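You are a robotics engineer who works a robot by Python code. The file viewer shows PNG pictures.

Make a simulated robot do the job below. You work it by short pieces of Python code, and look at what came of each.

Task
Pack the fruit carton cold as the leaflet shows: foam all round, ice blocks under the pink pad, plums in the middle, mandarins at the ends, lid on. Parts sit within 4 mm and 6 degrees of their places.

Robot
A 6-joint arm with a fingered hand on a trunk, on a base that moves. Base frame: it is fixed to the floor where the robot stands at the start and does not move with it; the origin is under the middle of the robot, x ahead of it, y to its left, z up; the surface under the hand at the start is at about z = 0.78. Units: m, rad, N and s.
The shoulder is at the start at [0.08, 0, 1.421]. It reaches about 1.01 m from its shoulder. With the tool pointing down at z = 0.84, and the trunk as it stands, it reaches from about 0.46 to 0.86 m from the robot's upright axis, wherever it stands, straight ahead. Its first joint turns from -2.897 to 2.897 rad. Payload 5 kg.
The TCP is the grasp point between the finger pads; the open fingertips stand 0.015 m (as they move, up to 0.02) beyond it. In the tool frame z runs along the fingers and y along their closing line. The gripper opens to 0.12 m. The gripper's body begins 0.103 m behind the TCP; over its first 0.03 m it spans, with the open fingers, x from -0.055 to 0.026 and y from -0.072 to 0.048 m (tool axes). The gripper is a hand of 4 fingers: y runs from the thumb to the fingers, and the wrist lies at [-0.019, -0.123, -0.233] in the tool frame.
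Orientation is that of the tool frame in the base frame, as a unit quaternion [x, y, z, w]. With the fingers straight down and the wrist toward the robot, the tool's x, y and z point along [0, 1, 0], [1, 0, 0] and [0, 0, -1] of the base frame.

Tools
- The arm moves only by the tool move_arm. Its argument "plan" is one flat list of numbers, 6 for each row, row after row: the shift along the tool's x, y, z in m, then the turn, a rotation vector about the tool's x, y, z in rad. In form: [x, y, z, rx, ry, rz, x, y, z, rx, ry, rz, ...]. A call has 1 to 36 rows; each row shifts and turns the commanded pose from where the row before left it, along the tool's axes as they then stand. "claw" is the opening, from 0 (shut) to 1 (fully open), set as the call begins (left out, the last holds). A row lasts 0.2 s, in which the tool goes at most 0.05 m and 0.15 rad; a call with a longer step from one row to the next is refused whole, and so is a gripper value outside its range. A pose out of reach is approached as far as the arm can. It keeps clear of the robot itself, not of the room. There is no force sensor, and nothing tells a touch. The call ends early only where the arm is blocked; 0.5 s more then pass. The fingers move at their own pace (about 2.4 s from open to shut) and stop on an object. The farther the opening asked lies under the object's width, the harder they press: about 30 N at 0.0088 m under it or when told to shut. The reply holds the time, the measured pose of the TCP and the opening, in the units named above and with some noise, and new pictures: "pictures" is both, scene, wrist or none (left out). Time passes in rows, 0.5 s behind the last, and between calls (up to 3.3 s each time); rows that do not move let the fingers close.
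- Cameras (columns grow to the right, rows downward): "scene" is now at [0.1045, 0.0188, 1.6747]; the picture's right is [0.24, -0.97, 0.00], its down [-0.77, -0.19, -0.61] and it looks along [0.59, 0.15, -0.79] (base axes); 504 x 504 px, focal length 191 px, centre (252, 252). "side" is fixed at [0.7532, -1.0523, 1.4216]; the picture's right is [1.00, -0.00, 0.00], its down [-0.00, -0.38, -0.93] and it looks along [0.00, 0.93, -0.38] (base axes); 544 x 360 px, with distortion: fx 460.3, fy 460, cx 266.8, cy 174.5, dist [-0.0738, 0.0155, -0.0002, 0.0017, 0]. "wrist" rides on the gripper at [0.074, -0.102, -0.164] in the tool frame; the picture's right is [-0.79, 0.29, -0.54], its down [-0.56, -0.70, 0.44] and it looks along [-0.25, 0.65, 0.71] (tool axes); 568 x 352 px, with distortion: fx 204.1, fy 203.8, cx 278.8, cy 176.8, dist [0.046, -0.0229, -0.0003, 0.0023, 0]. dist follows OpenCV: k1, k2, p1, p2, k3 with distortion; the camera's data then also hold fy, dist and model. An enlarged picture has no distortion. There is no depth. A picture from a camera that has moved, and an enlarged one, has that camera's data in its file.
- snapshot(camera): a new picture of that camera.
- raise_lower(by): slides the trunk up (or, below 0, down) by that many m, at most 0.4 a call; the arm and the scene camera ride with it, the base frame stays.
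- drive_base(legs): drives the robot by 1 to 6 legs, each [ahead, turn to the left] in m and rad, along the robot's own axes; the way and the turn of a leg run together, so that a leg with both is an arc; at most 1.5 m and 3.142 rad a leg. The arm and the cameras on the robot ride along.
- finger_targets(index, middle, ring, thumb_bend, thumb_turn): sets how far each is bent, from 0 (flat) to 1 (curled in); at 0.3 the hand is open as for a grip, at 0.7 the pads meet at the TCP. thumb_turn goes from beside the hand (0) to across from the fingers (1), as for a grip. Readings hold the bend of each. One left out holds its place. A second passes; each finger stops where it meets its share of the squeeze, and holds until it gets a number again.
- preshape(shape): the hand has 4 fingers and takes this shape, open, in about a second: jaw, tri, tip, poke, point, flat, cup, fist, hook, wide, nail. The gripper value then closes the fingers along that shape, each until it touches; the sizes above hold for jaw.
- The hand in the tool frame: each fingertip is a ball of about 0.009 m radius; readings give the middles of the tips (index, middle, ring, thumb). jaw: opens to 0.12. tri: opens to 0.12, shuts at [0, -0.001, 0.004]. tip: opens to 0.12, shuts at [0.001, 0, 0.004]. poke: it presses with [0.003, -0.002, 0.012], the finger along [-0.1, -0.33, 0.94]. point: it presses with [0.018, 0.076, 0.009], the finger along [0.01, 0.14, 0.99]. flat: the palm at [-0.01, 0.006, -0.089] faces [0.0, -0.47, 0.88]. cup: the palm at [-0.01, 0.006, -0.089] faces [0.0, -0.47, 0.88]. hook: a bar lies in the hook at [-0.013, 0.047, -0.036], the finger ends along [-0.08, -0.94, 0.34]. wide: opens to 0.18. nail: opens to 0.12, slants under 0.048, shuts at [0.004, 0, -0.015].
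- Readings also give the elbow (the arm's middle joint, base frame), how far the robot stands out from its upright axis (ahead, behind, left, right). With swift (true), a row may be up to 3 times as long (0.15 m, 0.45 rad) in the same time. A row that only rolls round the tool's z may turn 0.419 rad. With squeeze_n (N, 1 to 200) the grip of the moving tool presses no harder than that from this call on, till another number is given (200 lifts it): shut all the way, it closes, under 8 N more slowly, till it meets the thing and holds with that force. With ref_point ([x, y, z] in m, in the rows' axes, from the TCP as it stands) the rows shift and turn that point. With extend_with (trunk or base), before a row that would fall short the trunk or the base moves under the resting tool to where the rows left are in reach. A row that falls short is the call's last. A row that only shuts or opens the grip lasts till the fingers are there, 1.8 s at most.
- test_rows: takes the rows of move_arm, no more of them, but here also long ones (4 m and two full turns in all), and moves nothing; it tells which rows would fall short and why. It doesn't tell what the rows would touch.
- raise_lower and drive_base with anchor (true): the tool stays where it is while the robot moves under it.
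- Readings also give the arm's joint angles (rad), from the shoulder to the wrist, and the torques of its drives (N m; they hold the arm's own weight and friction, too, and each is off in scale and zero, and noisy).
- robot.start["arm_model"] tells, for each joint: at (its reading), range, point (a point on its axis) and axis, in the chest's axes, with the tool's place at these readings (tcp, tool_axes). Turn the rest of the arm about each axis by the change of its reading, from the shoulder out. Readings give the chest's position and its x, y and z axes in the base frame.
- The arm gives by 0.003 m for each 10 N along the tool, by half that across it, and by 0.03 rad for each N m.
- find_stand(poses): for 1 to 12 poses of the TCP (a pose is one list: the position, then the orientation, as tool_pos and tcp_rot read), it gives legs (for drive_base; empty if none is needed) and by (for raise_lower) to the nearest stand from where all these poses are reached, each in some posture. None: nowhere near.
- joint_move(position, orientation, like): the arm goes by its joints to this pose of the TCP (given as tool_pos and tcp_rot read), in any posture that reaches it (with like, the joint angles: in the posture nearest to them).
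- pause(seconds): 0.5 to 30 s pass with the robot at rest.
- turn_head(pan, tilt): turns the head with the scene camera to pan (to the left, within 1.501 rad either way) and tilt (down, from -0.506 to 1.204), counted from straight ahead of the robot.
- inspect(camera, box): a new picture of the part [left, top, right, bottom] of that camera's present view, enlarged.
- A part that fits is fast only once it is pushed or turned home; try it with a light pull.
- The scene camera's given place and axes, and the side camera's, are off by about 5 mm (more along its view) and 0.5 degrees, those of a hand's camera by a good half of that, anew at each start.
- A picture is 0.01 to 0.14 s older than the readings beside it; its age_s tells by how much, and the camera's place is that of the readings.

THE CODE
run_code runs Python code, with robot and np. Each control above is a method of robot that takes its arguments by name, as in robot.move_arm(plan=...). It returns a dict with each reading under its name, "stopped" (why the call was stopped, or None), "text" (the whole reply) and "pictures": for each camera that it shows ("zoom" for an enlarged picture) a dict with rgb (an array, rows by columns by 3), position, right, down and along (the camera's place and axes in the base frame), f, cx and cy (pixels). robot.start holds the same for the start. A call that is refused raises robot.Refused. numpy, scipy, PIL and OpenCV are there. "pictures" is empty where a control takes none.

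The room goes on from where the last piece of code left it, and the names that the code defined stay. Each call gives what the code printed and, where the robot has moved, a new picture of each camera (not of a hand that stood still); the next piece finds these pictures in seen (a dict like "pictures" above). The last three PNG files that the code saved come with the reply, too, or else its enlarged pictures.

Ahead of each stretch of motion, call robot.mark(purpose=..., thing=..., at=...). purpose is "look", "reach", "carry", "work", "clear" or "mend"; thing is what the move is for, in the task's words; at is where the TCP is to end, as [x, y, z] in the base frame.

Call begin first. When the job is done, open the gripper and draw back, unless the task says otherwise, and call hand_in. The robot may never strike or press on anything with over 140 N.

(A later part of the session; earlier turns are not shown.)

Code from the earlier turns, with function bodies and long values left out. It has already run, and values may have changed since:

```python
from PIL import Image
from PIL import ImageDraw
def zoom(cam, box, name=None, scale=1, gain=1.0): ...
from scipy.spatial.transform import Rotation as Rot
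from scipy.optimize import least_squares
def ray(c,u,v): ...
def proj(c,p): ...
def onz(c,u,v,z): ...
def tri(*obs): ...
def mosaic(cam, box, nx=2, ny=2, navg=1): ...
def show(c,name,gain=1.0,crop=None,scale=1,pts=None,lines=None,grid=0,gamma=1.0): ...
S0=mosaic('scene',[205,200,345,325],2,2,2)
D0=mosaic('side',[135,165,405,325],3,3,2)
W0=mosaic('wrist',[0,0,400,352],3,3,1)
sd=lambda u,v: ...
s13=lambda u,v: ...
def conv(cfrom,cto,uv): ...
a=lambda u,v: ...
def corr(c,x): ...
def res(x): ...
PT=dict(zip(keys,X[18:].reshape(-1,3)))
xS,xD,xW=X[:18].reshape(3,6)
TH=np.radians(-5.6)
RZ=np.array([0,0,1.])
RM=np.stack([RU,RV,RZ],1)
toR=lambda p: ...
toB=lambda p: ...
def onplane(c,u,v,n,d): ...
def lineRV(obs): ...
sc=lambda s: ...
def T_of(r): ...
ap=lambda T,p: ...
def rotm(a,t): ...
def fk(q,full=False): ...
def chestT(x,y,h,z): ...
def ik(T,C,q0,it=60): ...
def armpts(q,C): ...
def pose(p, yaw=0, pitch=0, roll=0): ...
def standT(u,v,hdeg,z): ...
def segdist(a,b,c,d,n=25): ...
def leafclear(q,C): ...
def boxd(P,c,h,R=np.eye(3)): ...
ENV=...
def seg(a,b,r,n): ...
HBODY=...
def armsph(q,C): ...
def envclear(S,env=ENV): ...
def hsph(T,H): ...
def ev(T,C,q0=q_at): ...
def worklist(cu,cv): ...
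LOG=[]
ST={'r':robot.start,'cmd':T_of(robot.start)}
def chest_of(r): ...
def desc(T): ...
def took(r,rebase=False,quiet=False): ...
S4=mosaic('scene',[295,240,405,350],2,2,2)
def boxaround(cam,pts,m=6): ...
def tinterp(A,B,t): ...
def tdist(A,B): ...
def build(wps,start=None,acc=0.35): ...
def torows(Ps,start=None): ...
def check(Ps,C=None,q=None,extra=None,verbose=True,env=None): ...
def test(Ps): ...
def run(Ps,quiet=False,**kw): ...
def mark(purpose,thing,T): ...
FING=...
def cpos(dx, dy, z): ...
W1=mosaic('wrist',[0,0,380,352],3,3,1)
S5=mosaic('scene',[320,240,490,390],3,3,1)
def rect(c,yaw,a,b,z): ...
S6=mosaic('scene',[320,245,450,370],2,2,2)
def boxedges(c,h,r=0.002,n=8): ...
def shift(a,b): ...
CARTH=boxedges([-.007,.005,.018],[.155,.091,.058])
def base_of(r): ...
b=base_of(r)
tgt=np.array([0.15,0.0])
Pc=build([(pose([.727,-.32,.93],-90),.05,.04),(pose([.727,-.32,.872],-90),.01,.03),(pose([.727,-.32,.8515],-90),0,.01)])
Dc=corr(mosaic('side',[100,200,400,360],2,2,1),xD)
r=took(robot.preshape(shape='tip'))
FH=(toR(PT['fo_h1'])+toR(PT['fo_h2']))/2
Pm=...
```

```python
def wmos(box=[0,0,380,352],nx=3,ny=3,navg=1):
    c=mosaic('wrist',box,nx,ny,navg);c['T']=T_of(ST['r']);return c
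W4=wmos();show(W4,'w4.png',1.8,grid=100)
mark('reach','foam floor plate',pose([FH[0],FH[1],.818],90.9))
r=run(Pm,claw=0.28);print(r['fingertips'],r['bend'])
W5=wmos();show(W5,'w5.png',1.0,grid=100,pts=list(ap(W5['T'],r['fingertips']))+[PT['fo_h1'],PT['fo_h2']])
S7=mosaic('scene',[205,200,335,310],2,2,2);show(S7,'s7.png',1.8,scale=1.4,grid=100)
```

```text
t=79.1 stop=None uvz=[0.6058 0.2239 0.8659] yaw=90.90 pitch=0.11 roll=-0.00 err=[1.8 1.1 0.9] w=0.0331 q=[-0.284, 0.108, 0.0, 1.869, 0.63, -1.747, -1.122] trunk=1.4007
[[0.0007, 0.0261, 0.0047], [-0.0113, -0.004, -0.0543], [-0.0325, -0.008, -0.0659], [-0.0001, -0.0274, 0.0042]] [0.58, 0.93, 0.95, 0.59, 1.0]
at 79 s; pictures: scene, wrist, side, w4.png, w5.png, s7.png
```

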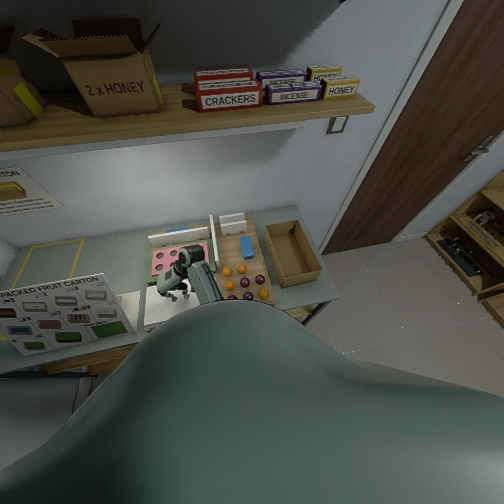

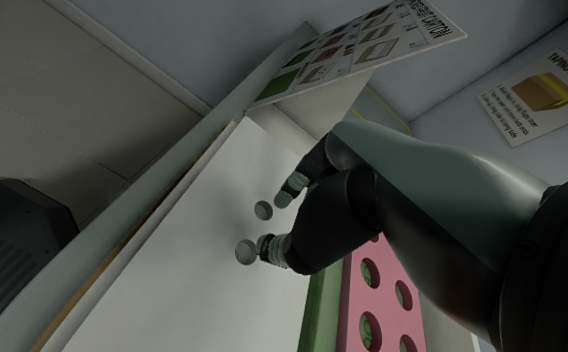

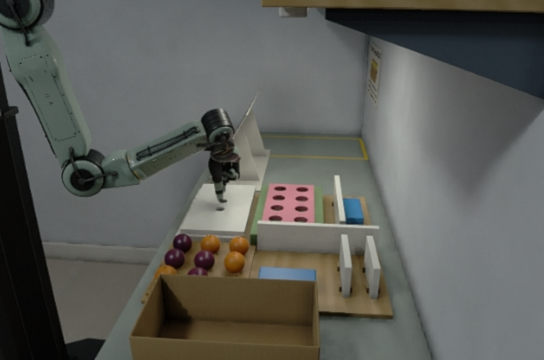

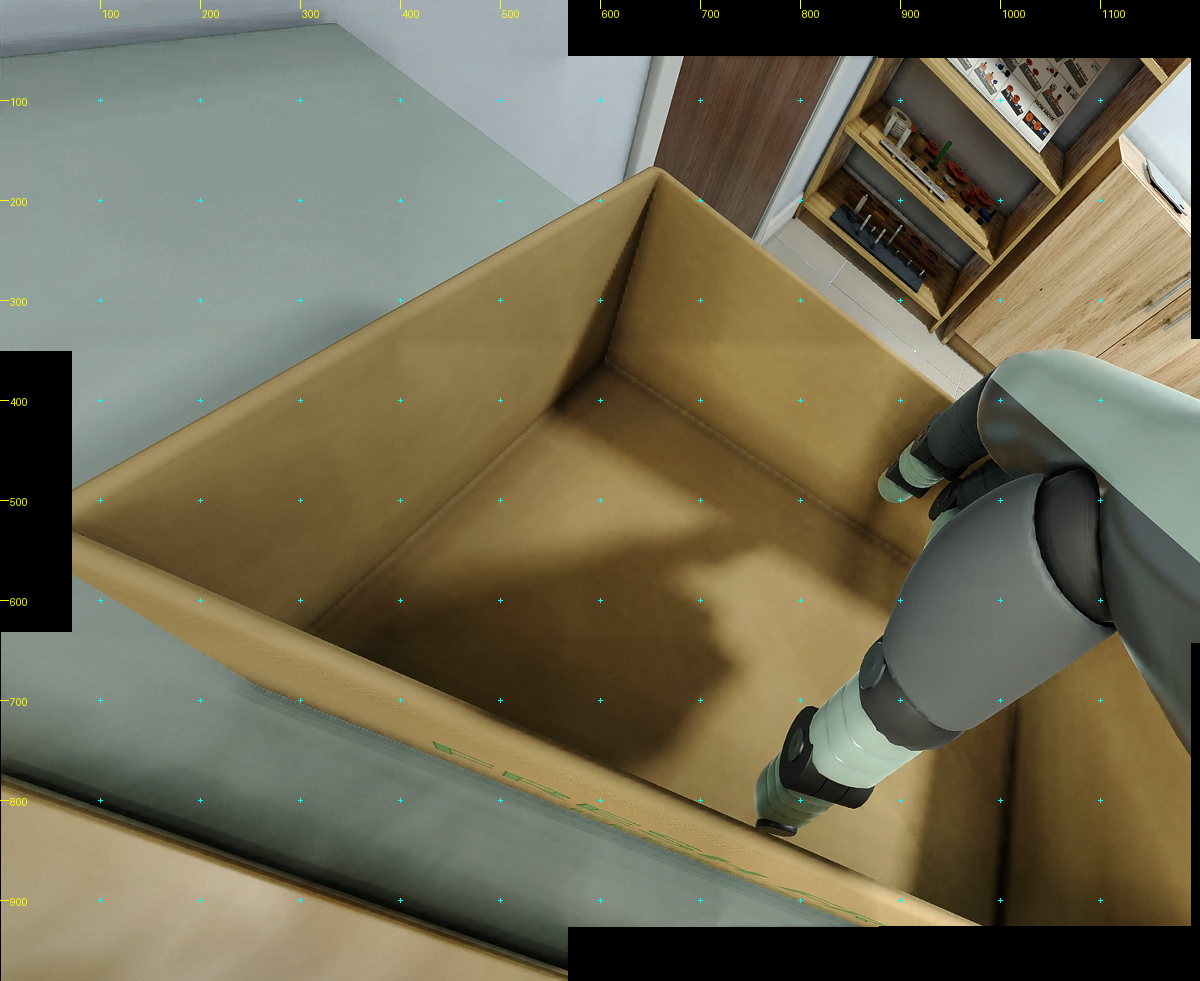

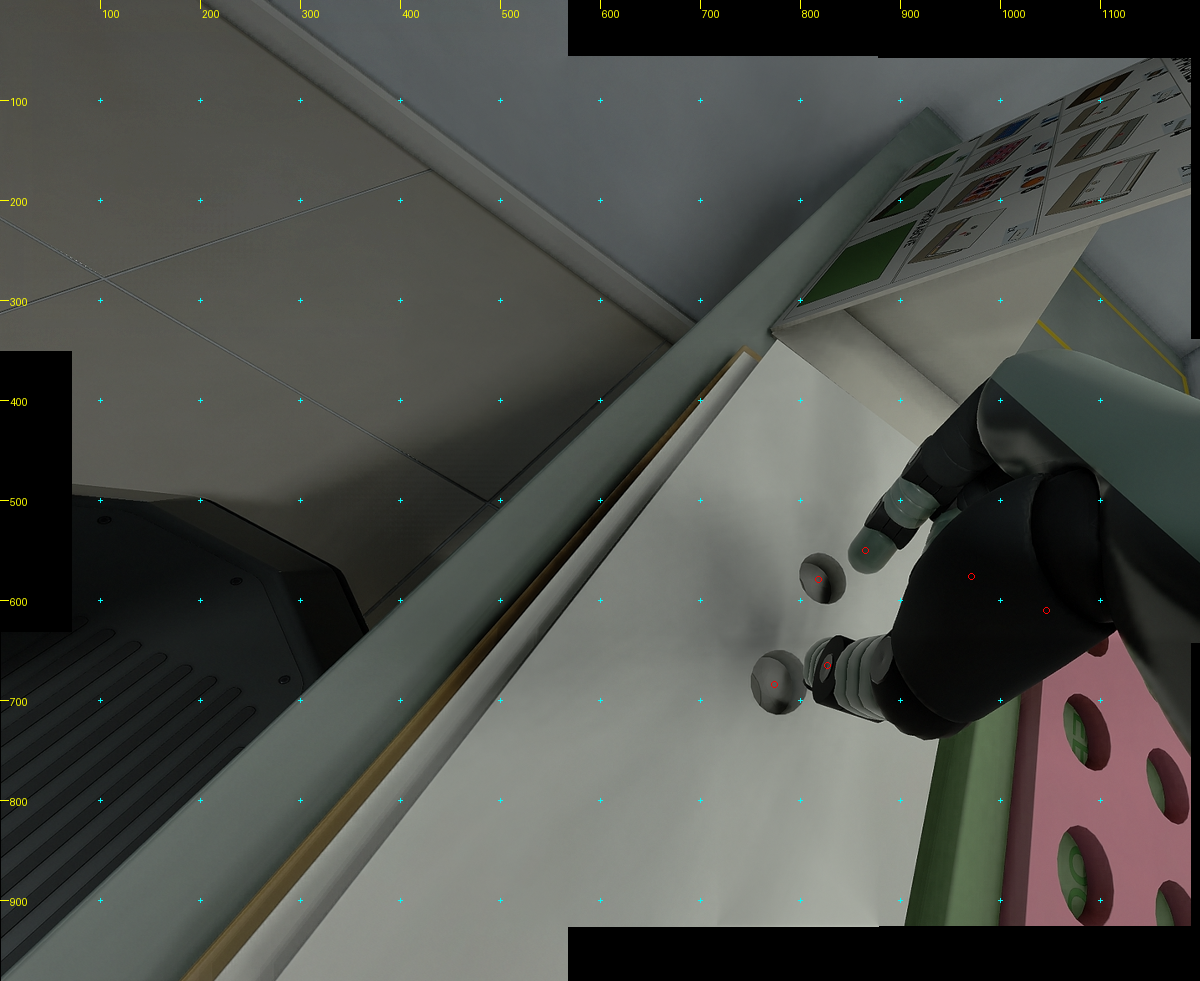

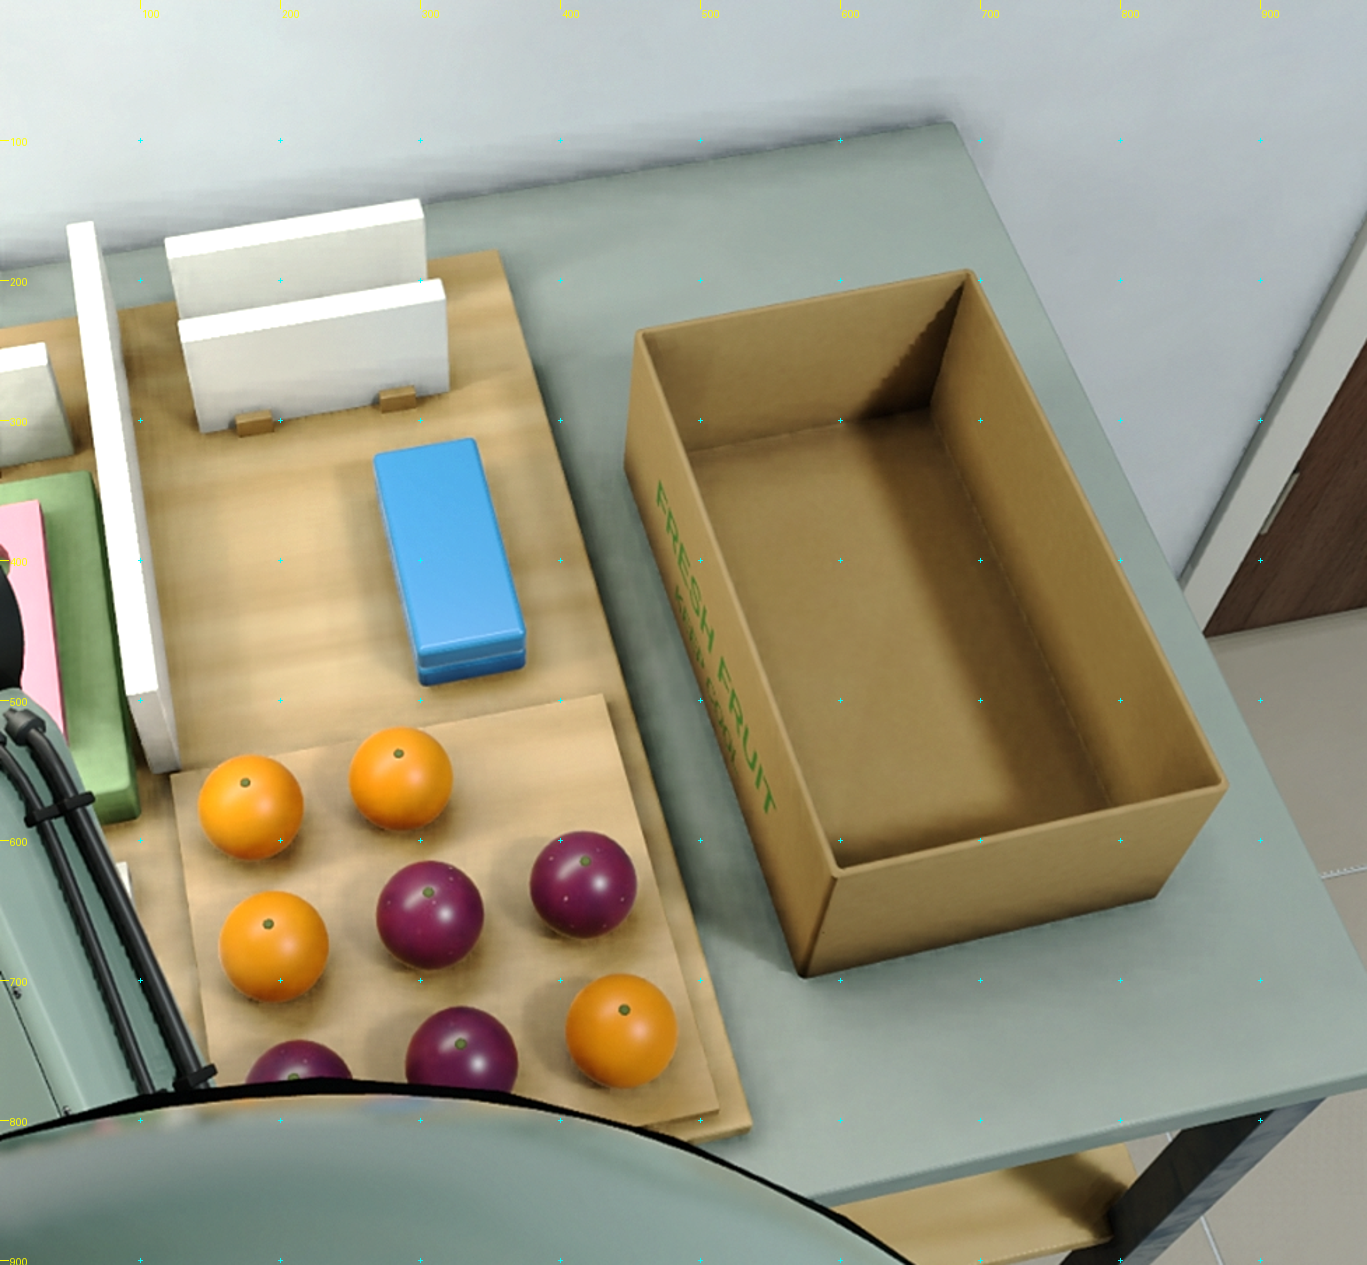

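```python
from scipy.ndimage import map_coordinates, gaussian_filter1d
def ccorr(c,x):
    Rc=np.stack([c['right'],c['down'],c['along']],1);Rc=Rot.from_matrix(Rc).as_matrix();d=dict(c)
    d['position']=c['position']+Rc@x[:3];R=Rc@Rot.from_rotvec(x[3:6]).as_matrix()
    d['right'],d['down'],d['along']=R.T;return d
def find_edges(c,X,Tn,w=5,thr=4.0,sig=1.0,pol=None,along=2):
    uv=proj(c,X);t=proj(c,X+1e-3*Tn)-uv;t/=np.linalg.norm(t,axis=1)[:,None]+1e-12;n=np.c_[-t[:,1],t[:,0]]
    if 'f32' not in c: c['f32']=c['rgb'].astype(np.float32)
    img=c['f32'];H,W=img.shape[:2];s=np.arange(-w-3,w+3.01,0.5);a=np.arange(-along,along+.1,1.0)
    G=uv[:,None,None,:]+s[None,:,None,None]*n[:,None,None,:]+a[None,None,:,None]*t[:,None,None,:]
    pr=np.stack([map_coordinates(img[...,k],[G[...,1],G[...,0]],order=1,mode='nearest').mean(2) for k in range(3)],-1)
    g=gaussian_filter1d(pr,sig*2,axis=1,order=1)*2
    m=np.linalg.norm(g,axis=2)/np.sqrt(3)
    if pol is not None: m=np.clip(pol(g,uv,n),0,None)
    m2=m.copy();m2[:,:6]=0;m2[:,-6:]=0;j=m2.argmax(1);j=np.clip(j,1,len(s)-2);i=np.arange(len(X))
    y0,y1,y2=m[i,j-1],m[i,j],m[i,j+1];off=np.clip(0.5*(y0-y2)/(y0-2*y1+y2-1e-9),-1,1)
    d=s[j]+0.5*off
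    ok=(y1>thr)&(y1>=y0)&(y1>=y2)&(uv[:,0]>w+6)&(uv[:,1]>w+6)&(uv[:,0]<W-w-6)&(uv[:,1]<H-w-6)&(pr.sum(2).min(1)>0)&((X-c['position'])@c['along']>0.03)
    return uv+d[:,None]*n,n,ok,y1
def rectpts(p,n=14):
    cx,cy,yaw,a,b,z=p[:6];R=rotm(RZ,yaw);X=[];T=[]
    s=np.linspace(-.44,.44,n);o=np.ones(n)
    for x,y,t in[(o*a/2,s*b,[0,1,0]),(-o*a/2,s*b,[0,1,0]),(s*a,o*b/2,[1,0,0]),(s*a,-o*b/2,[1,0,0])]:
        X.append(np.c_[x,y,0*o]@R.T+[cx,cy,z]);T.append(np.tile(R@t,(n,1)))
    return toB(np.vstack(X)),toB(np.vstack(T))
def circpts(p,cs,rad,n=16):
    cx,cy,yaw,a,b,z=p[:6];R=rotm(RZ,yaw);th=np.arange(n)*2*np.pi/n+.1
    X=np.vstack([np.c_[x+rad*np.cos(th),y+rad*np.sin(th),0*th] for x,y in cs])@R.T+[cx,cy,z]
    T=np.tile(np.c_[-np.sin(th),np.cos(th),0*th],(len(cs),1))@R.T
    return toB(X),toB(T)
def cat(*L): return np.vstack([l[0] for l in L]),np.vstack([l[1] for l in L])
MOD={'pad':(np.array([.8043,.216,0,.139,.268,.839,.068,.066,.019]),lambda p:cat(rectpts(p),circpts(p,[(i*p[6]/2,j*p[7]) for i in(-1,1) for j in(-1.5,-.5,.5,1.5)],p[8]))),
 'foam':(np.array([.604,.2225,np.radians(.9),.172,.301,.820,.054,.0133]),lambda p:cat(rectpts(p),circpts(p,[(0,p[6]/2),(0,-p[6]/2)],p[7],24))),
 'L1':(np.array([.9447,.216,0,.014,.30,.8685]),lambda p:rectpts(p,8)),'L2':(np.array([.882,.0395,0,.30,.014,.8685]),lambda p:rectpts(p,8)),
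 'E1':(np.array([.945,-.074,0,.014,.139,.869]),lambda p:rectpts(p,8)),'E2':(np.array([1.005,-.074,0,.014,.139,.869]),lambda p:rectpts(p,8))}
D2=mosaic('side',[170,165,405,300],3,2,2)
VIEWS={'S0':('S',S0),'S4':('S',S4),'S5':('S',S5),'S6':('S',S6),'S7':('S',S7),'D0':('D',D0),'W0':('W',W0),'W1':('W',W1),'W5':('W',W5)}
def tocam(c,x):
    Rc=np.stack([c['right'],c['down'],c['along']],1);return np.r_[Rc.T@x[:3],Rc.T@x[3:]]
CAL={'S':tocam(S0,xS),'D':tocam(D0,xD),'W':tocam(W0,xW)}
SIGC={'S':(.004,.006),'D':(.004,.006),'W':(.0022,.0035)};SIGV={'S':(.0007,.0012),'D':(1e-5,1e-5),'W':(.0007,.0015)}
def bundle(VIEWS,MOD,CAL,ws=(6,4,3,2.5)):
    vn=list(VIEWS);mn=list(MOD);mo=np.cumsum([0]+[len(MOD[m][0]) for m in mn])
    x=np.r_[CAL['S'],CAL['D'],CAL['W'],np.zeros(6*len(vn)),np.concatenate([MOD[m][0] for m in mn])];o=18+6*len(vn)
    def cams(x): return [ccorr(VIEWS[v][1],x[6*'SDW'.index(VIEWS[v][0]):][:6]+x[18+6*i:24+6*i]) for i,v in enumerate(vn)]
    def pts(x): return cat(*[MOD[m][1](x[o+mo[i]:o+mo[i+1]]) for i,m in enumerate(mn)])
    for v in vn: VIEWS[v][1]['f32']=VIEWS[v][1]['rgb'].astype(np.float32)
    for w in ws:
        X,T=pts(x);E=[find_edges(c,X,T,w=w*(1.5 if VIEWS[v][0]=='D' else 1)) for c,v in zip(cams(x),vn)]
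        def f(x,parts=False):
            X,_=pts(x);r=[((proj(c,X)-e[0])*e[1]).sum(1)[e[2]]/(1.5 if VIEWS[v][0]=='D' else 1) for c,e,v in zip(cams(x),E,vn)]
            if parts:return r
            r=np.concatenate(r)/0.8;r=np.sign(r)*np.sqrt(np.log1p(r*r))*0.7
            pr=[x[6*i:6*i+6]/np.repeat(SIGC[k],3) for i,k in enumerate('SDW')]+[x[18+6*i:24+6*i]/np.repeat(SIGV[VIEWS[v][0]],3) for i,v in enumerate(vn)]
            return np.r_[r,np.concatenate(pr)]
        s=least_squares(f,x,x_scale=1e-3,max_nfev=12);x=s.x
    cov=np.linalg.inv(s.jac.T@s.jac);sd_=np.sqrt(np.diag(cov))
    for v,rr,i in zip(vn,f(x,True),range(99)): print(v,len(rr),'med',np.median(np.abs(rr)).round(2),(x[18+6*i:24+6*i]*1000).round(1))
    for i,k in enumerate('SDW'): print(k,(x[6*i:6*i+6]*1000).round(1),(sd_[6*i:6*i+6]*1000).round(1))
    out={m:x[o+mo[i]:o+mo[i+1]] for i,m in enumerate(mn)}
    for m in mn: print(m,out[m].round(4))
    return {k:x[6*i:6*i+6] for i,k in enumerate('SDW')},out,dict(zip(vn,cams(x)))
CAL,FIT,VC=bundle(VIEWS,MOD,CAL)
Xm=cat(*[MOD[m][1](FIT[m]) for m in MOD])[0]
show(VC['W5'],'a.png',1.3,crop=[600,300,1190,920],scale=2,pts=Xm[(Xm-VC['W5']['position'])@VC['W5']['along']>.05])
show(VC['W1'],'b.png',1.1,pts=Xm)
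```

```text
S0 345 med 0.09 [-0.   0.1 -0.2 -0.2  0.1 -0.1]
S4 339 med 0.07 [ 0.2  0.   0.1  0.2 -0.1  0.1]
S5 227 med 0.09 [ 0.  -0.1 -0.1  0.2 -0.  -0. ]
S6 416 med 0.06 [ 0.   0.   0.2  0.2  0.1 -0. ]
S7 126 med 0.09 [-0.1  0.   0.1 -0.2 -0.1 -0.1]
D0 399 med 0.11 [-0.  0. -0. -0.  0. -0.]
W0 330 med 0.06 [-0.1 -0.6 -0.2  1.4 -0.2  0. ]
W1 270 med 0.05 [ 0.5  0.3 -0.5 -1.1  0.8 -0.4]
W5 136 med 0.09 [-0.3  0.4  0.6  0.1 -1.   0.5]
S [ 3.4  0.3  2.   4.9 -3.8 -3.3] [1.1 1.5 1.6 1.1 1.  1.1]
D [-2.3  1.3 -0.2 -2.1  1.1 -0.7] [1.9 1.9 2.  0.7 1.4 1. ]
W [ 0.2  0.2 -1.1  2.2 -2.6  0.6] [1.1 1.  1.4 1.3 1.3 1.3]
pad [0.8048 0.2175 0.0035 0.1392 0.2698 0.8402 0.068  0.066  0.0189]
foam [0.6044 0.224  0.0152 0.1718 0.3017 0.8213 0.054  0.013 ]
L1 [0.9447 0.218  0.0039 0.0148 0.3009 0.8697]
L2 [0.8826 0.0415 0.0027 0.3012 0.0146 0.8697]
E1 [ 0.9455 -0.0718  0.0051  0.0146  0.1398  0.8698]
E2 [ 1.0055 -0.0716  0.0052  0.0148  0.1397  0.8697]
at 79 s; pictures: a.png, b.png
```

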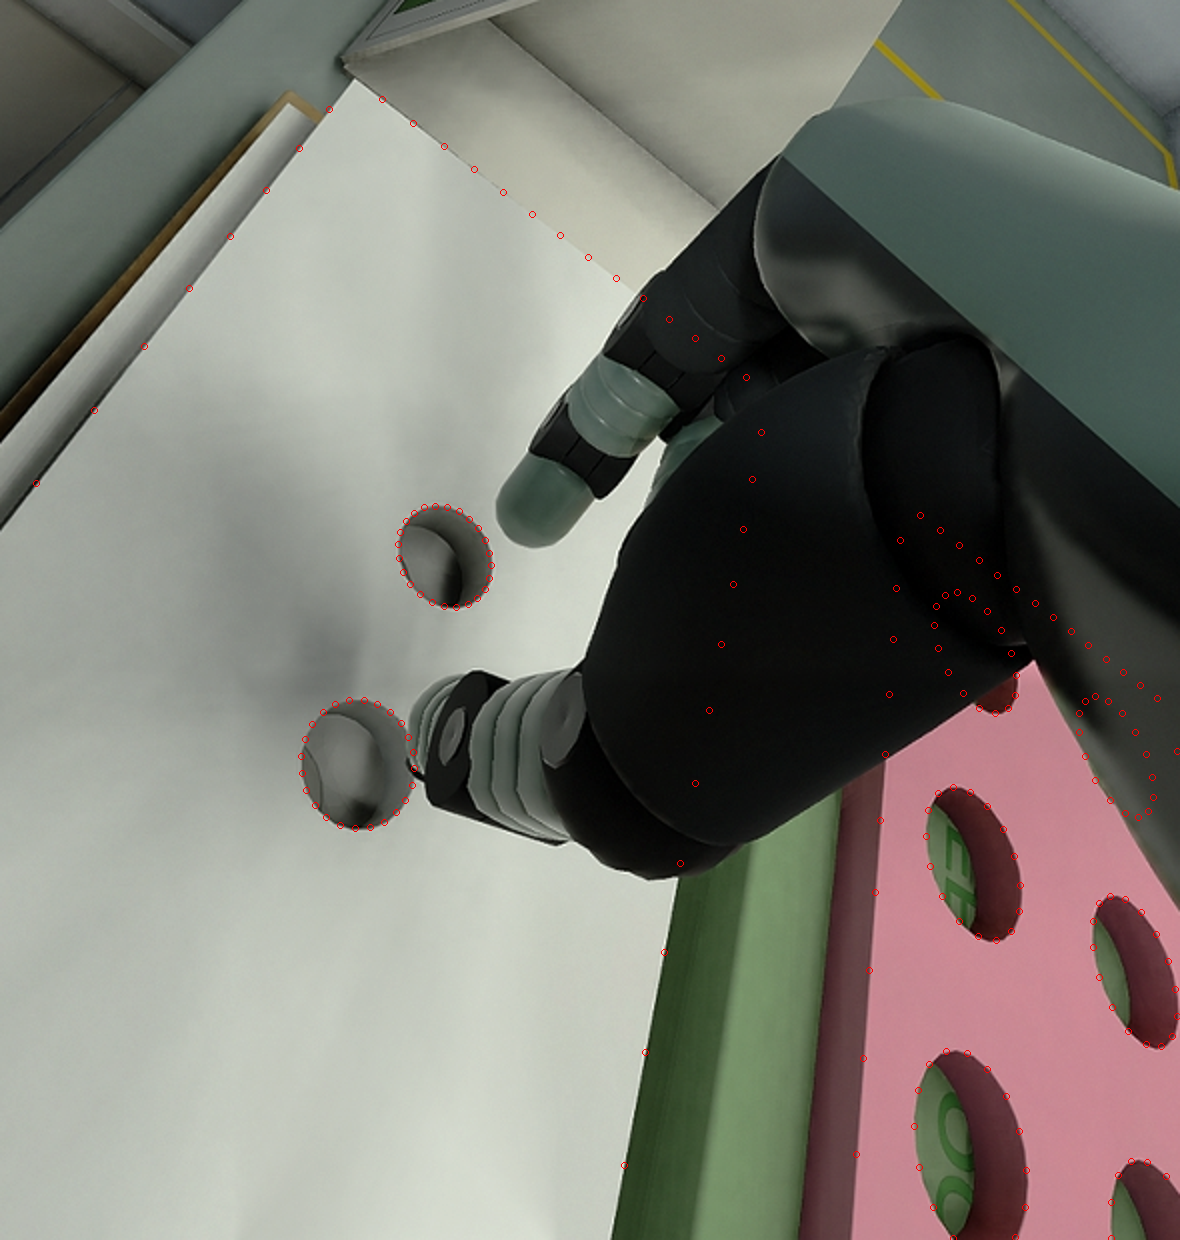

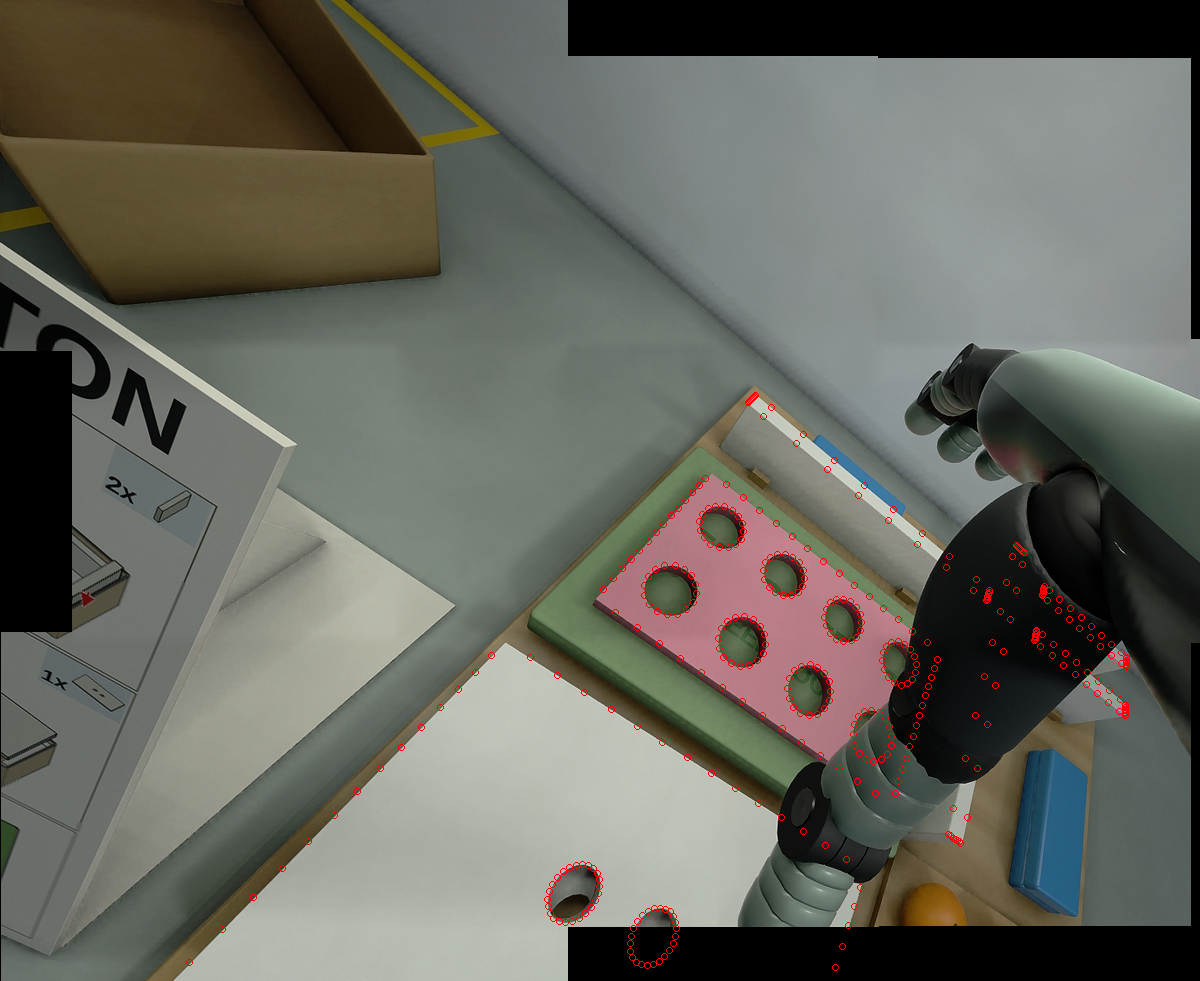

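```python
def cal(c,k): 
    d=ccorr(c,CAL[k]);d['kind']=k;d['f32']=d['rgb'].astype(np.float32);return d
def Tr(c,yaw=0,rx=0,ry=0):
    T=np.eye(4);T[:3,:3]=rotm(RZ,TH+np.radians(yaw))@rotm(np.array([1.,0,0]),np.radians(rx))@rotm(np.array([0,1.,0]),np.radians(ry));T[:3,3]=toB(c);return T
def odesc(T):
    a=Rot.from_matrix(rotm(RZ,-TH)@T[:3,:3]).as_euler('ZXY',degrees=True);return f"c={toR(T[:3,3]).round(4)} yaw={a[0]:.2f} rx={a[1]:.2f} ry={a[2]:.2f}"
def box_edges(h,rb,n=12,c=(0,0,0)):
    E=[];I=np.eye(3)
    for ax in range(3):
        o=[i for i in range(3) if i!=ax];m=n if h[ax]>.045 else (6 if h[ax]>.02 else 2);L=h[ax]-rb-min(.005,.5*h[ax])
        for s1 in(-1,1):
            for s2 in(-1,1):
                for t in np.linspace(-L,L,m):
                    E.append(np.r_[np.array(c)+t*I[ax]+s1*(h[o[0]]-rb)*I[o[0]]+s2*(h[o[1]]-rb)*I[o[1]],I[ax],s1*I[o[0]],s2*I[o[1]],rb])
    return np.array(E)
def hole_edges(cs,rad,z,n=16):
    E=[]
    for x,y in cs:
        for t in np.arange(n)*2*np.pi/n+.1:
            d=np.array([np.cos(t),np.sin(t),0]);E.append(np.r_[np.array([x,y,z])+rad*d,-d[1],d[0],0,0,0,1,-d,0])
    return np.array(E)
def carton_edges(d):
    a,b,h,t,rb=d[:5];E=[box_edges([a/2,b/2,h/2],rb,16,c=(0,0,h/2))];I=np.eye(3);ee=[]
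    for ax,o,L,Wd in[(0,1,a/2,b/2),(1,0,b/2,a/2)]:
        for s in(-1,1):
            for u in np.linspace(-L+.012,L-.012,16): ee.append(np.r_[u*I[ax]+s*(Wd-t+rb)*I[o]+[0,0,h-rb],I[ax],0,0,1,-s*I[o],rb])
    return np.vstack(E+[np.array(ee)])
def carton_boxes(d):
    a,b,h,t=d[:4];return [([s*(a-t)/2,0,h/2],[t/2,b/2,h/2]) for s in(-1,1)]+[([0,s*(b-t)/2,h/2],[a/2,t/2,h/2]) for s in(-1,1)]+[([0,0,t/2],[a/2,b/2,t/2])]
KIND={'carton':(carton_edges,carton_boxes),
 'box':(lambda d:box_edges(np.array(d[:3])/2,d[3]),lambda d:[([0,0,0],np.array(d[:3])/2)]),
 'foam':(lambda d:np.vstack([box_edges(np.array(d[:3])/2,0,16),hole_edges([(.027,0),(-.027,0)],.013,d[2]/2)]),lambda d:[([0,0,0],np.array(d[:3])/2)]),
 'pad':(lambda d:np.vstack([box_edges(np.array(d[:3])/2,0),hole_edges([(i*.066,j*.034) for i in(-1.5,-.5,.5,1.5) for j in(-1,1)],.0189,d[2]/2,10)]),lambda d:[([0,0,0],np.array(d[:3])/2)])}
FOAM=[.3017,.1718,.015];LONG=[.301,.0148,.078,.0005];END=[.0148,.1398,.078,.0005];ICE=[.057,.127,.018,.003];PAD=[.2698,.1392,.013];LID=[.322,.192,.034,.003]
OB={'carton':dict(k='carton',T=Tr([.724,-.324,.780],2),d=[.312,.183,.113,.004,.0015]),
 'foam1':dict(k='foam',T=Tr([.6044,.224,.8213-.0075],90.87),d=FOAM),'foam2':dict(k='foam',T=Tr([.595,.215,.8063-.0075],90),d=FOAM),
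 'pad':dict(k='pad',T=Tr([.8048,.2175,.8402-.0065],90.2),d=PAD),'lid':dict(k='box',T=Tr([.805,.217,.8085],90.2),d=LID),
 'L1':dict(k='box',T=Tr([.9447,.218,.8307],90.2),d=LONG),'L2':dict(k='box',T=Tr([.8826,.0415,.8307],.2),d=LONG),
 'E1':dict(k='box',T=Tr([.9455,-.0718,.8307],.2),d=END),'E2':dict(k='box',T=Tr([1.0055,-.0716,.8307],.2),d=END),
 'iA1':dict(k='box',T=Tr([.816,-.116,.8185],90.2),d=ICE),'iA2':dict(k='box',T=Tr([.816,-.117,.8005],90.2),d=ICE),
 'iB1':dict(k='box',T=Tr([.983,.235,.8185],.2),d=ICE),'iB2':dict(k='box',T=Tr([.983,.235,.8005],.2),d=ICE)}
def robot_spheres(r):
    T=T_of(r);ft=np.array(r['fingertips']);S=list(HBODY[:-1]*[1,1,1,1.1])+seg([-.005,-.035,-.11],[-.005,(ft[3,1]-.04)/2,-.06],.021,4)+seg([-.005,(ft[3,1]-.04)/2,-.06],ft[3],.015,6)
    for f,x in zip(ft[:3],(.012,-.016,-.042)):
        pip=np.array([x,.028+.62*max(f[1],.01),-.042]);S+=seg([x,.036,-.094],pip,.014,5)+seg(pip,f,.013,6)
    return np.r_[hsph(T,np.array(S)),armsph(np.array(r['joint angles']),chest_of(r))]
def occluded(c,X,obs,S=None):
    o=c['position'];D=X-o;occ=np.zeros(len(X),bool)
    for ob in obs.values():
        Ti=np.linalg.inv(ob['T']);ol=ap(Ti,o);dl=D@Ti[:3,:3].T+1e-12
        sh=.0009+(.5*ob['d'][3] if ob['k']=='box' else 0)
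        for cc_,h in KIND[ob['k']][1](ob['d']):
            h=np.array(h)-sh;t1=(np.array(cc_)-h-ol)/dl;t2=(np.array(cc_)+h-ol)/dl
            tn=np.minimum(t1,t2).max(1);tf=np.maximum(t1,t2).min(1);occ|=(tn<tf)&(tn<0.995)&(tf>0)
    if S is not None:
        L=np.linalg.norm(D,axis=1);U=D/L[:,None];t=np.clip((S[:,:3]-o)@U.T,0.0,L[None,:])
        dd=np.linalg.norm(o+t[...,None]*U[None]-S[:,None,:3],axis=2);ins=np.linalg.norm(S[:,:3]-o,axis=1)>S[:,3]
        occ|=((dd<S[:,3:4])&ins[:,None]).any(0)
    return occ
def silh(c,ob,T=None,d=None,E=None):
    T=ob['T'] if T is None else T
    if E is None:E=KIND[ob['k']][0](ob['d'] if d is None else d)
    X=ap(T,E[:,:3]);t,n1,n2=[E[:,i:i+3]@T[:3,:3].T for i in(3,6,9)];v=c['position']-X;v/=np.linalg.norm(v,axis=1)[:,None]
    a,b=(n1*v).sum(1),(n2*v).sum(1);sil=(a*b<0);n=np.cross(t,v);n/=np.linalg.norm(n,axis=1)[:,None];n*=np.sign((n*(n1+n2)).sum(1))[:,None]
    cre=(a>0.06)&(b>0.06)&(E[:,12]<.0008)
    X=X+E[:,12:13]*np.where(sil[:,None],n,(n1+n2)*.707)
    return X,t,(sil&(np.maximum(a,b)>.06))|cre
def dT(T,x):
    M=T.copy();M[:3,:3]=Rot.from_rotvec(RM@x[3:6]).as_matrix()@T[:3,:3];M[:3,3]=T[:3,3]+RM@x[:3];return M
def fit(views,free,fixed=(),dims={},ws=(8,5,3,2),sigv=SIGV,thr=3.0,update=True,verbose=True,obs=None):
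    """free: name -> 6 prior sigmas (m, rad; room axes); dims: name -> sigmas of its sizes"""
    obs=OB if obs is None else obs;fn=list(free);dn=list(dims);allm=fn+list(fixed)
    sg=np.concatenate([np.maximum(free[n],1e-6) for n in fn]+[np.maximum(dims[n],1e-7) for n in dn]+[np.repeat(sigv[c['kind']],3) for c in views]);z=np.zeros(len(sg))
    E0={n:KIND[obs[n]['k']][0](obs[n]['d']) for n in allm}
    def un(z):
        x=z*sg;o={n:dict(v) for n,v in obs.items()};i=0
        for n in fn:o[n]['T']=dT(obs[n]['T'],x[i:i+6]);i+=6
        for n in dn:m=len(dims[n]);o[n]['d']=list(np.array(obs[n]['d'])+x[i:i+m]);i+=m
        return o,[ccorr(c,x[i+6*j:i+6*j+6]) for j,c in enumerate(views)]
    def geo(o,cs):
        E={n:(KIND[o[n]['k']][0](o[n]['d']) if n in dn else E0[n]) for n in allm}
        return [[np.concatenate(a) for a in zip(*[silh(c,o[n],E=E[n]) for n in allm])] for c in cs]
    for w in ws:
        o,cs=un(z);G=geo(o,cs);M=[]
        for c,(X,t,vis) in zip(cs,G):
            vis=vis&~occluded(c,X,o,c.get('S'));k=np.median(c['f']/np.linalg.norm(X-c['position'],axis=1))/1400;k=float(np.clip(k,1,2.5))
            p,n,ok,st=find_edges(c,X,t,w=w*k,thr=thr/k,sig=0.8*k**.5);M.append((p,n,ok&vis,k,vis))
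        def f(z,parts=False):
            o,cs=un(z);r=[((proj(c,g[0][m[2]])-m[0][m[2]])*m[1][m[2]]).sum(1)/m[3] for c,g,m in zip(cs,geo(o,cs),M)]
            if parts:return r
            r=np.concatenate(r)/(0.25*w);return np.r_[np.sign(r)*np.sqrt(np.log1p(r*r))*0.7,z]
        s=least_squares(f,z,max_nfev=10,diff_step=None,x_scale=1.0,method='trf');z=s.x
    o,cs=un(z);sd_=np.sqrt(np.diag(np.linalg.inv(s.jac.T@s.jac)))*sg
    if verbose:
        print('  views:',[(c['kind'],len(r),int(m[4].sum()),float(np.median(np.abs(r)).round(2)) if len(r) else None) for c,r,m in zip(cs,f(z,True),M)])
        for i,n in enumerate(fn):print('  ',n,odesc(o[n]['T']),'sd',(sd_[6*i:6*i+3]*1000).round(1),np.degrees(sd_[6*i+3:6*i+6]).round(2),np.round(o[n]['d'],4) if n in dn else '')
    if update:
        for n in o:obs[n].update(o[n])
    for c,m,g in zip(cs,M,geo(o,cs)):c['dbg']=(proj(c,g[0][m[4]]),m[0][m[2]])
    return cs
def dbg(c,name,gain=1.3,scale=None,crop=None,margin=40):
    a,b=c['dbg'];H,W=c['rgb'].shape[:2]
    if crop is None: crop=[max(0,b[:,0].min()-margin),max(0,b[:,1].min()-margin),min(W,b[:,0].max()+margin),min(H,b[:,1].max()+margin)]
    crop=[int(x) for x in crop]
    if scale is None: scale=min(3,1200/(crop[2]-crop[0]),1000/(crop[3]-crop[1]))
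    show(c,name,gain,crop=crop,scale=scale);im=Image.open(name);d=ImageDraw.Draw(im)
    for P,col,s in((a,(255,0,0),2.5),(b,(0,255,0),0.8)):
        for p in P:X,Y=(p-crop[:2]+.5)*scale-.5;d.ellipse([X-s,Y-s,X+s,Y+s],outline=col)
    im.save(name)
def view(cam,pts,m=8,navg=1,maxz=6):
    k={'scene':'S','side':'D','wrist':'W'}[cam];c0=robot.snapshot(camera=cam)['pictures'][cam];H,W=c0['rgb'].shape[:2]
    pts=np.array(pts);pts=pts[(pts-c0['position'])@c0['along']>.02];uv=proj(c0,pts)
    b=[max(0,uv[:,0].min()-m),max(0,uv[:,1].min()-m),min(W,uv[:,0].max()+m),min(H,uv[:,1].max()+m)]
    zf={'S':5.5,'D':3.5,'W':3}[k];nx=int(np.ceil((b[2]-b[0])*zf/W));ny=int(np.ceil((b[3]-b[1])*zf/H))
    c=cal(mosaic(cam,b,min(nx,3),min(ny,3),navg),k);c['S']=robot_spheres(ST['r']);c['T']=T_of(ST['r']);return c
def corners(*names):
    P=[]
    for n in names:
        for cc_,h in KIND[OB[n]['k']][1](OB[n]['d']):P.append(ap(OB[n]['T'],boxedges(cc_,h,n=4)[:,:3]))
    return np.vstack(P)
vS=view('scene',corners('carton'),navg=3);vD=view('side',corners('carton'),navg=2);vW=cal(W4,'W');vW['S']=robot_spheres(LOG[-2])
FLAT=[.01,.01,.002,1e-5,1e-5,.05]
cs=fit([vS,vD,vW],{'carton':FLAT},dims={'carton':[.003,.003,.002,.001,.0007]})
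for c,n in zip(cs,'abc'):dbg(c,n+'.png',1.6)
```

```text
views: [('S', 127, 128, 0.13), ('D', 68, 112, 0.33), ('W', 35, 51, 0.13)]
   carton c=[ 0.7243 -0.3219  0.7791] yaw=1.46 rx=0.00 ry=0.00 sd [0.1 0.4 0.6] [0.   0.   0.05] [0.3121 0.1807 0.1142 0.0037 0.002 ]
at 79 s; pictures: a.png, b.png, c.png
```

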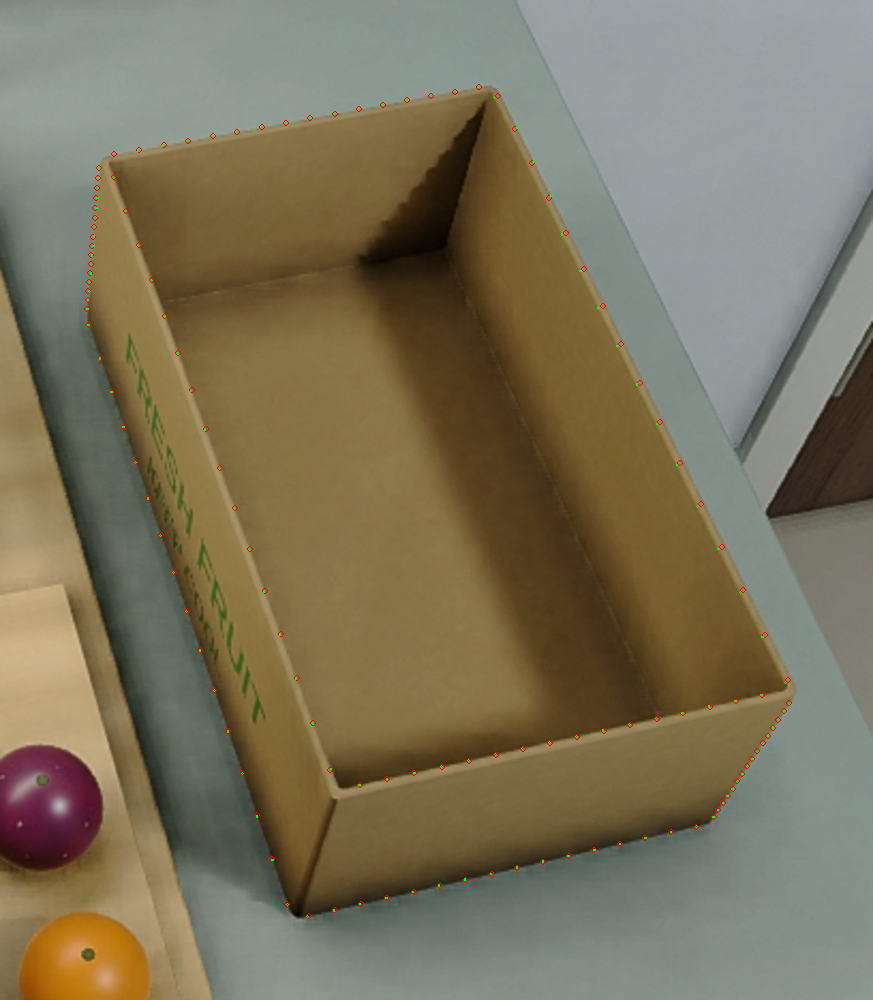

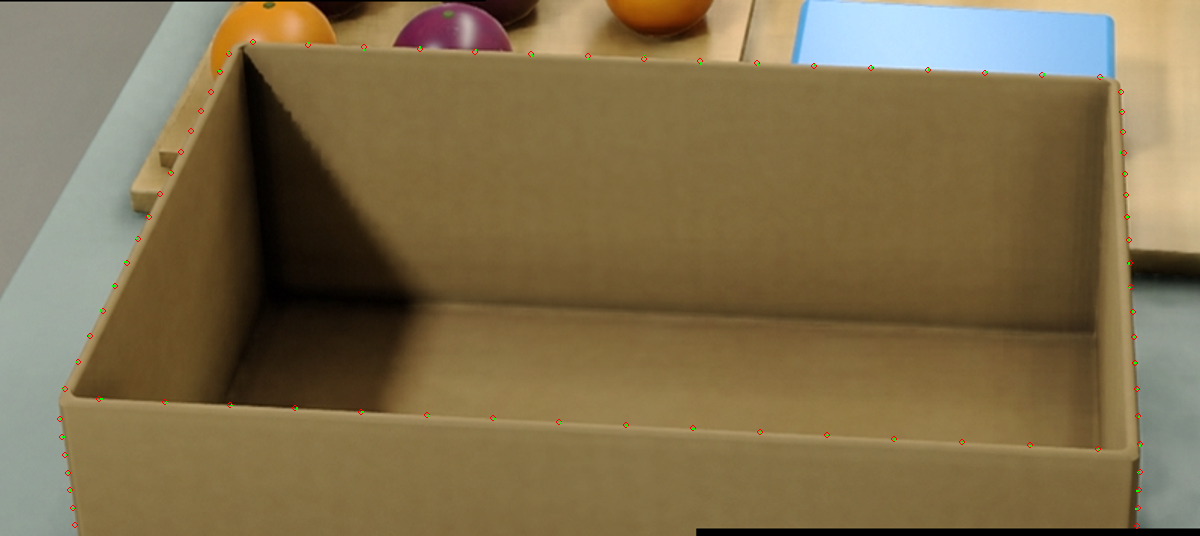

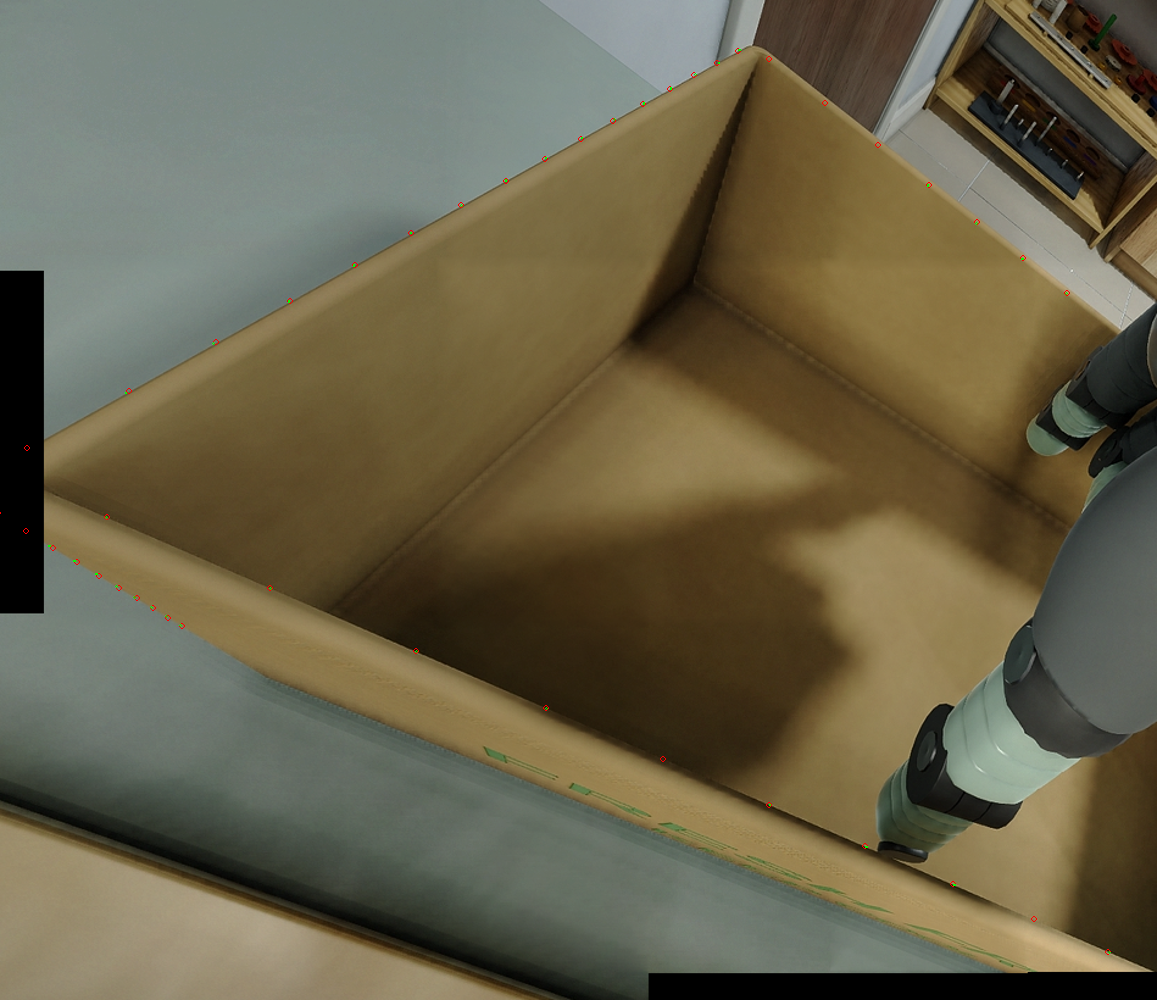

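```python
OB['carton']['d']=[.312,.1815,.114,.004,.002]
Tn=T_of(ST['r']);ft=ap(Tn,ST['r']['fingertips'])
def ballpts(c,p,rad,n=14):
    v=p-c['position'];v/=np.linalg.norm(v);a=np.cross(v,[.3,.2,.9]);a/=np.linalg.norm(a);b=np.cross(v,a);t=np.arange(n)*2*np.pi/n
    return p+rad*(np.cos(t)[:,None]*a+np.sin(t)[:,None]*b)
P=np.vstack([ft[[0,3]],toB([[.604,.19,.81],[.604,.26,.81],[.58,.22,.93],[.63,.28,.93]])])
for cam,n in(('scene','a'),('side','b'),('wrist','c')):
    c=view(cam,P if cam!='wrist' else P[:4],m=10 if cam!='wrist' else 20,navg=3)
    show(c,n+'.png',1.5,scale=2.2,pts=np.vstack([ballpts(c,ft[0],.009),ballpts(c,ft[3],.0102)]),grid=50)
```

```text
at 79 s; pictures: a.png, b.png, c.png
```

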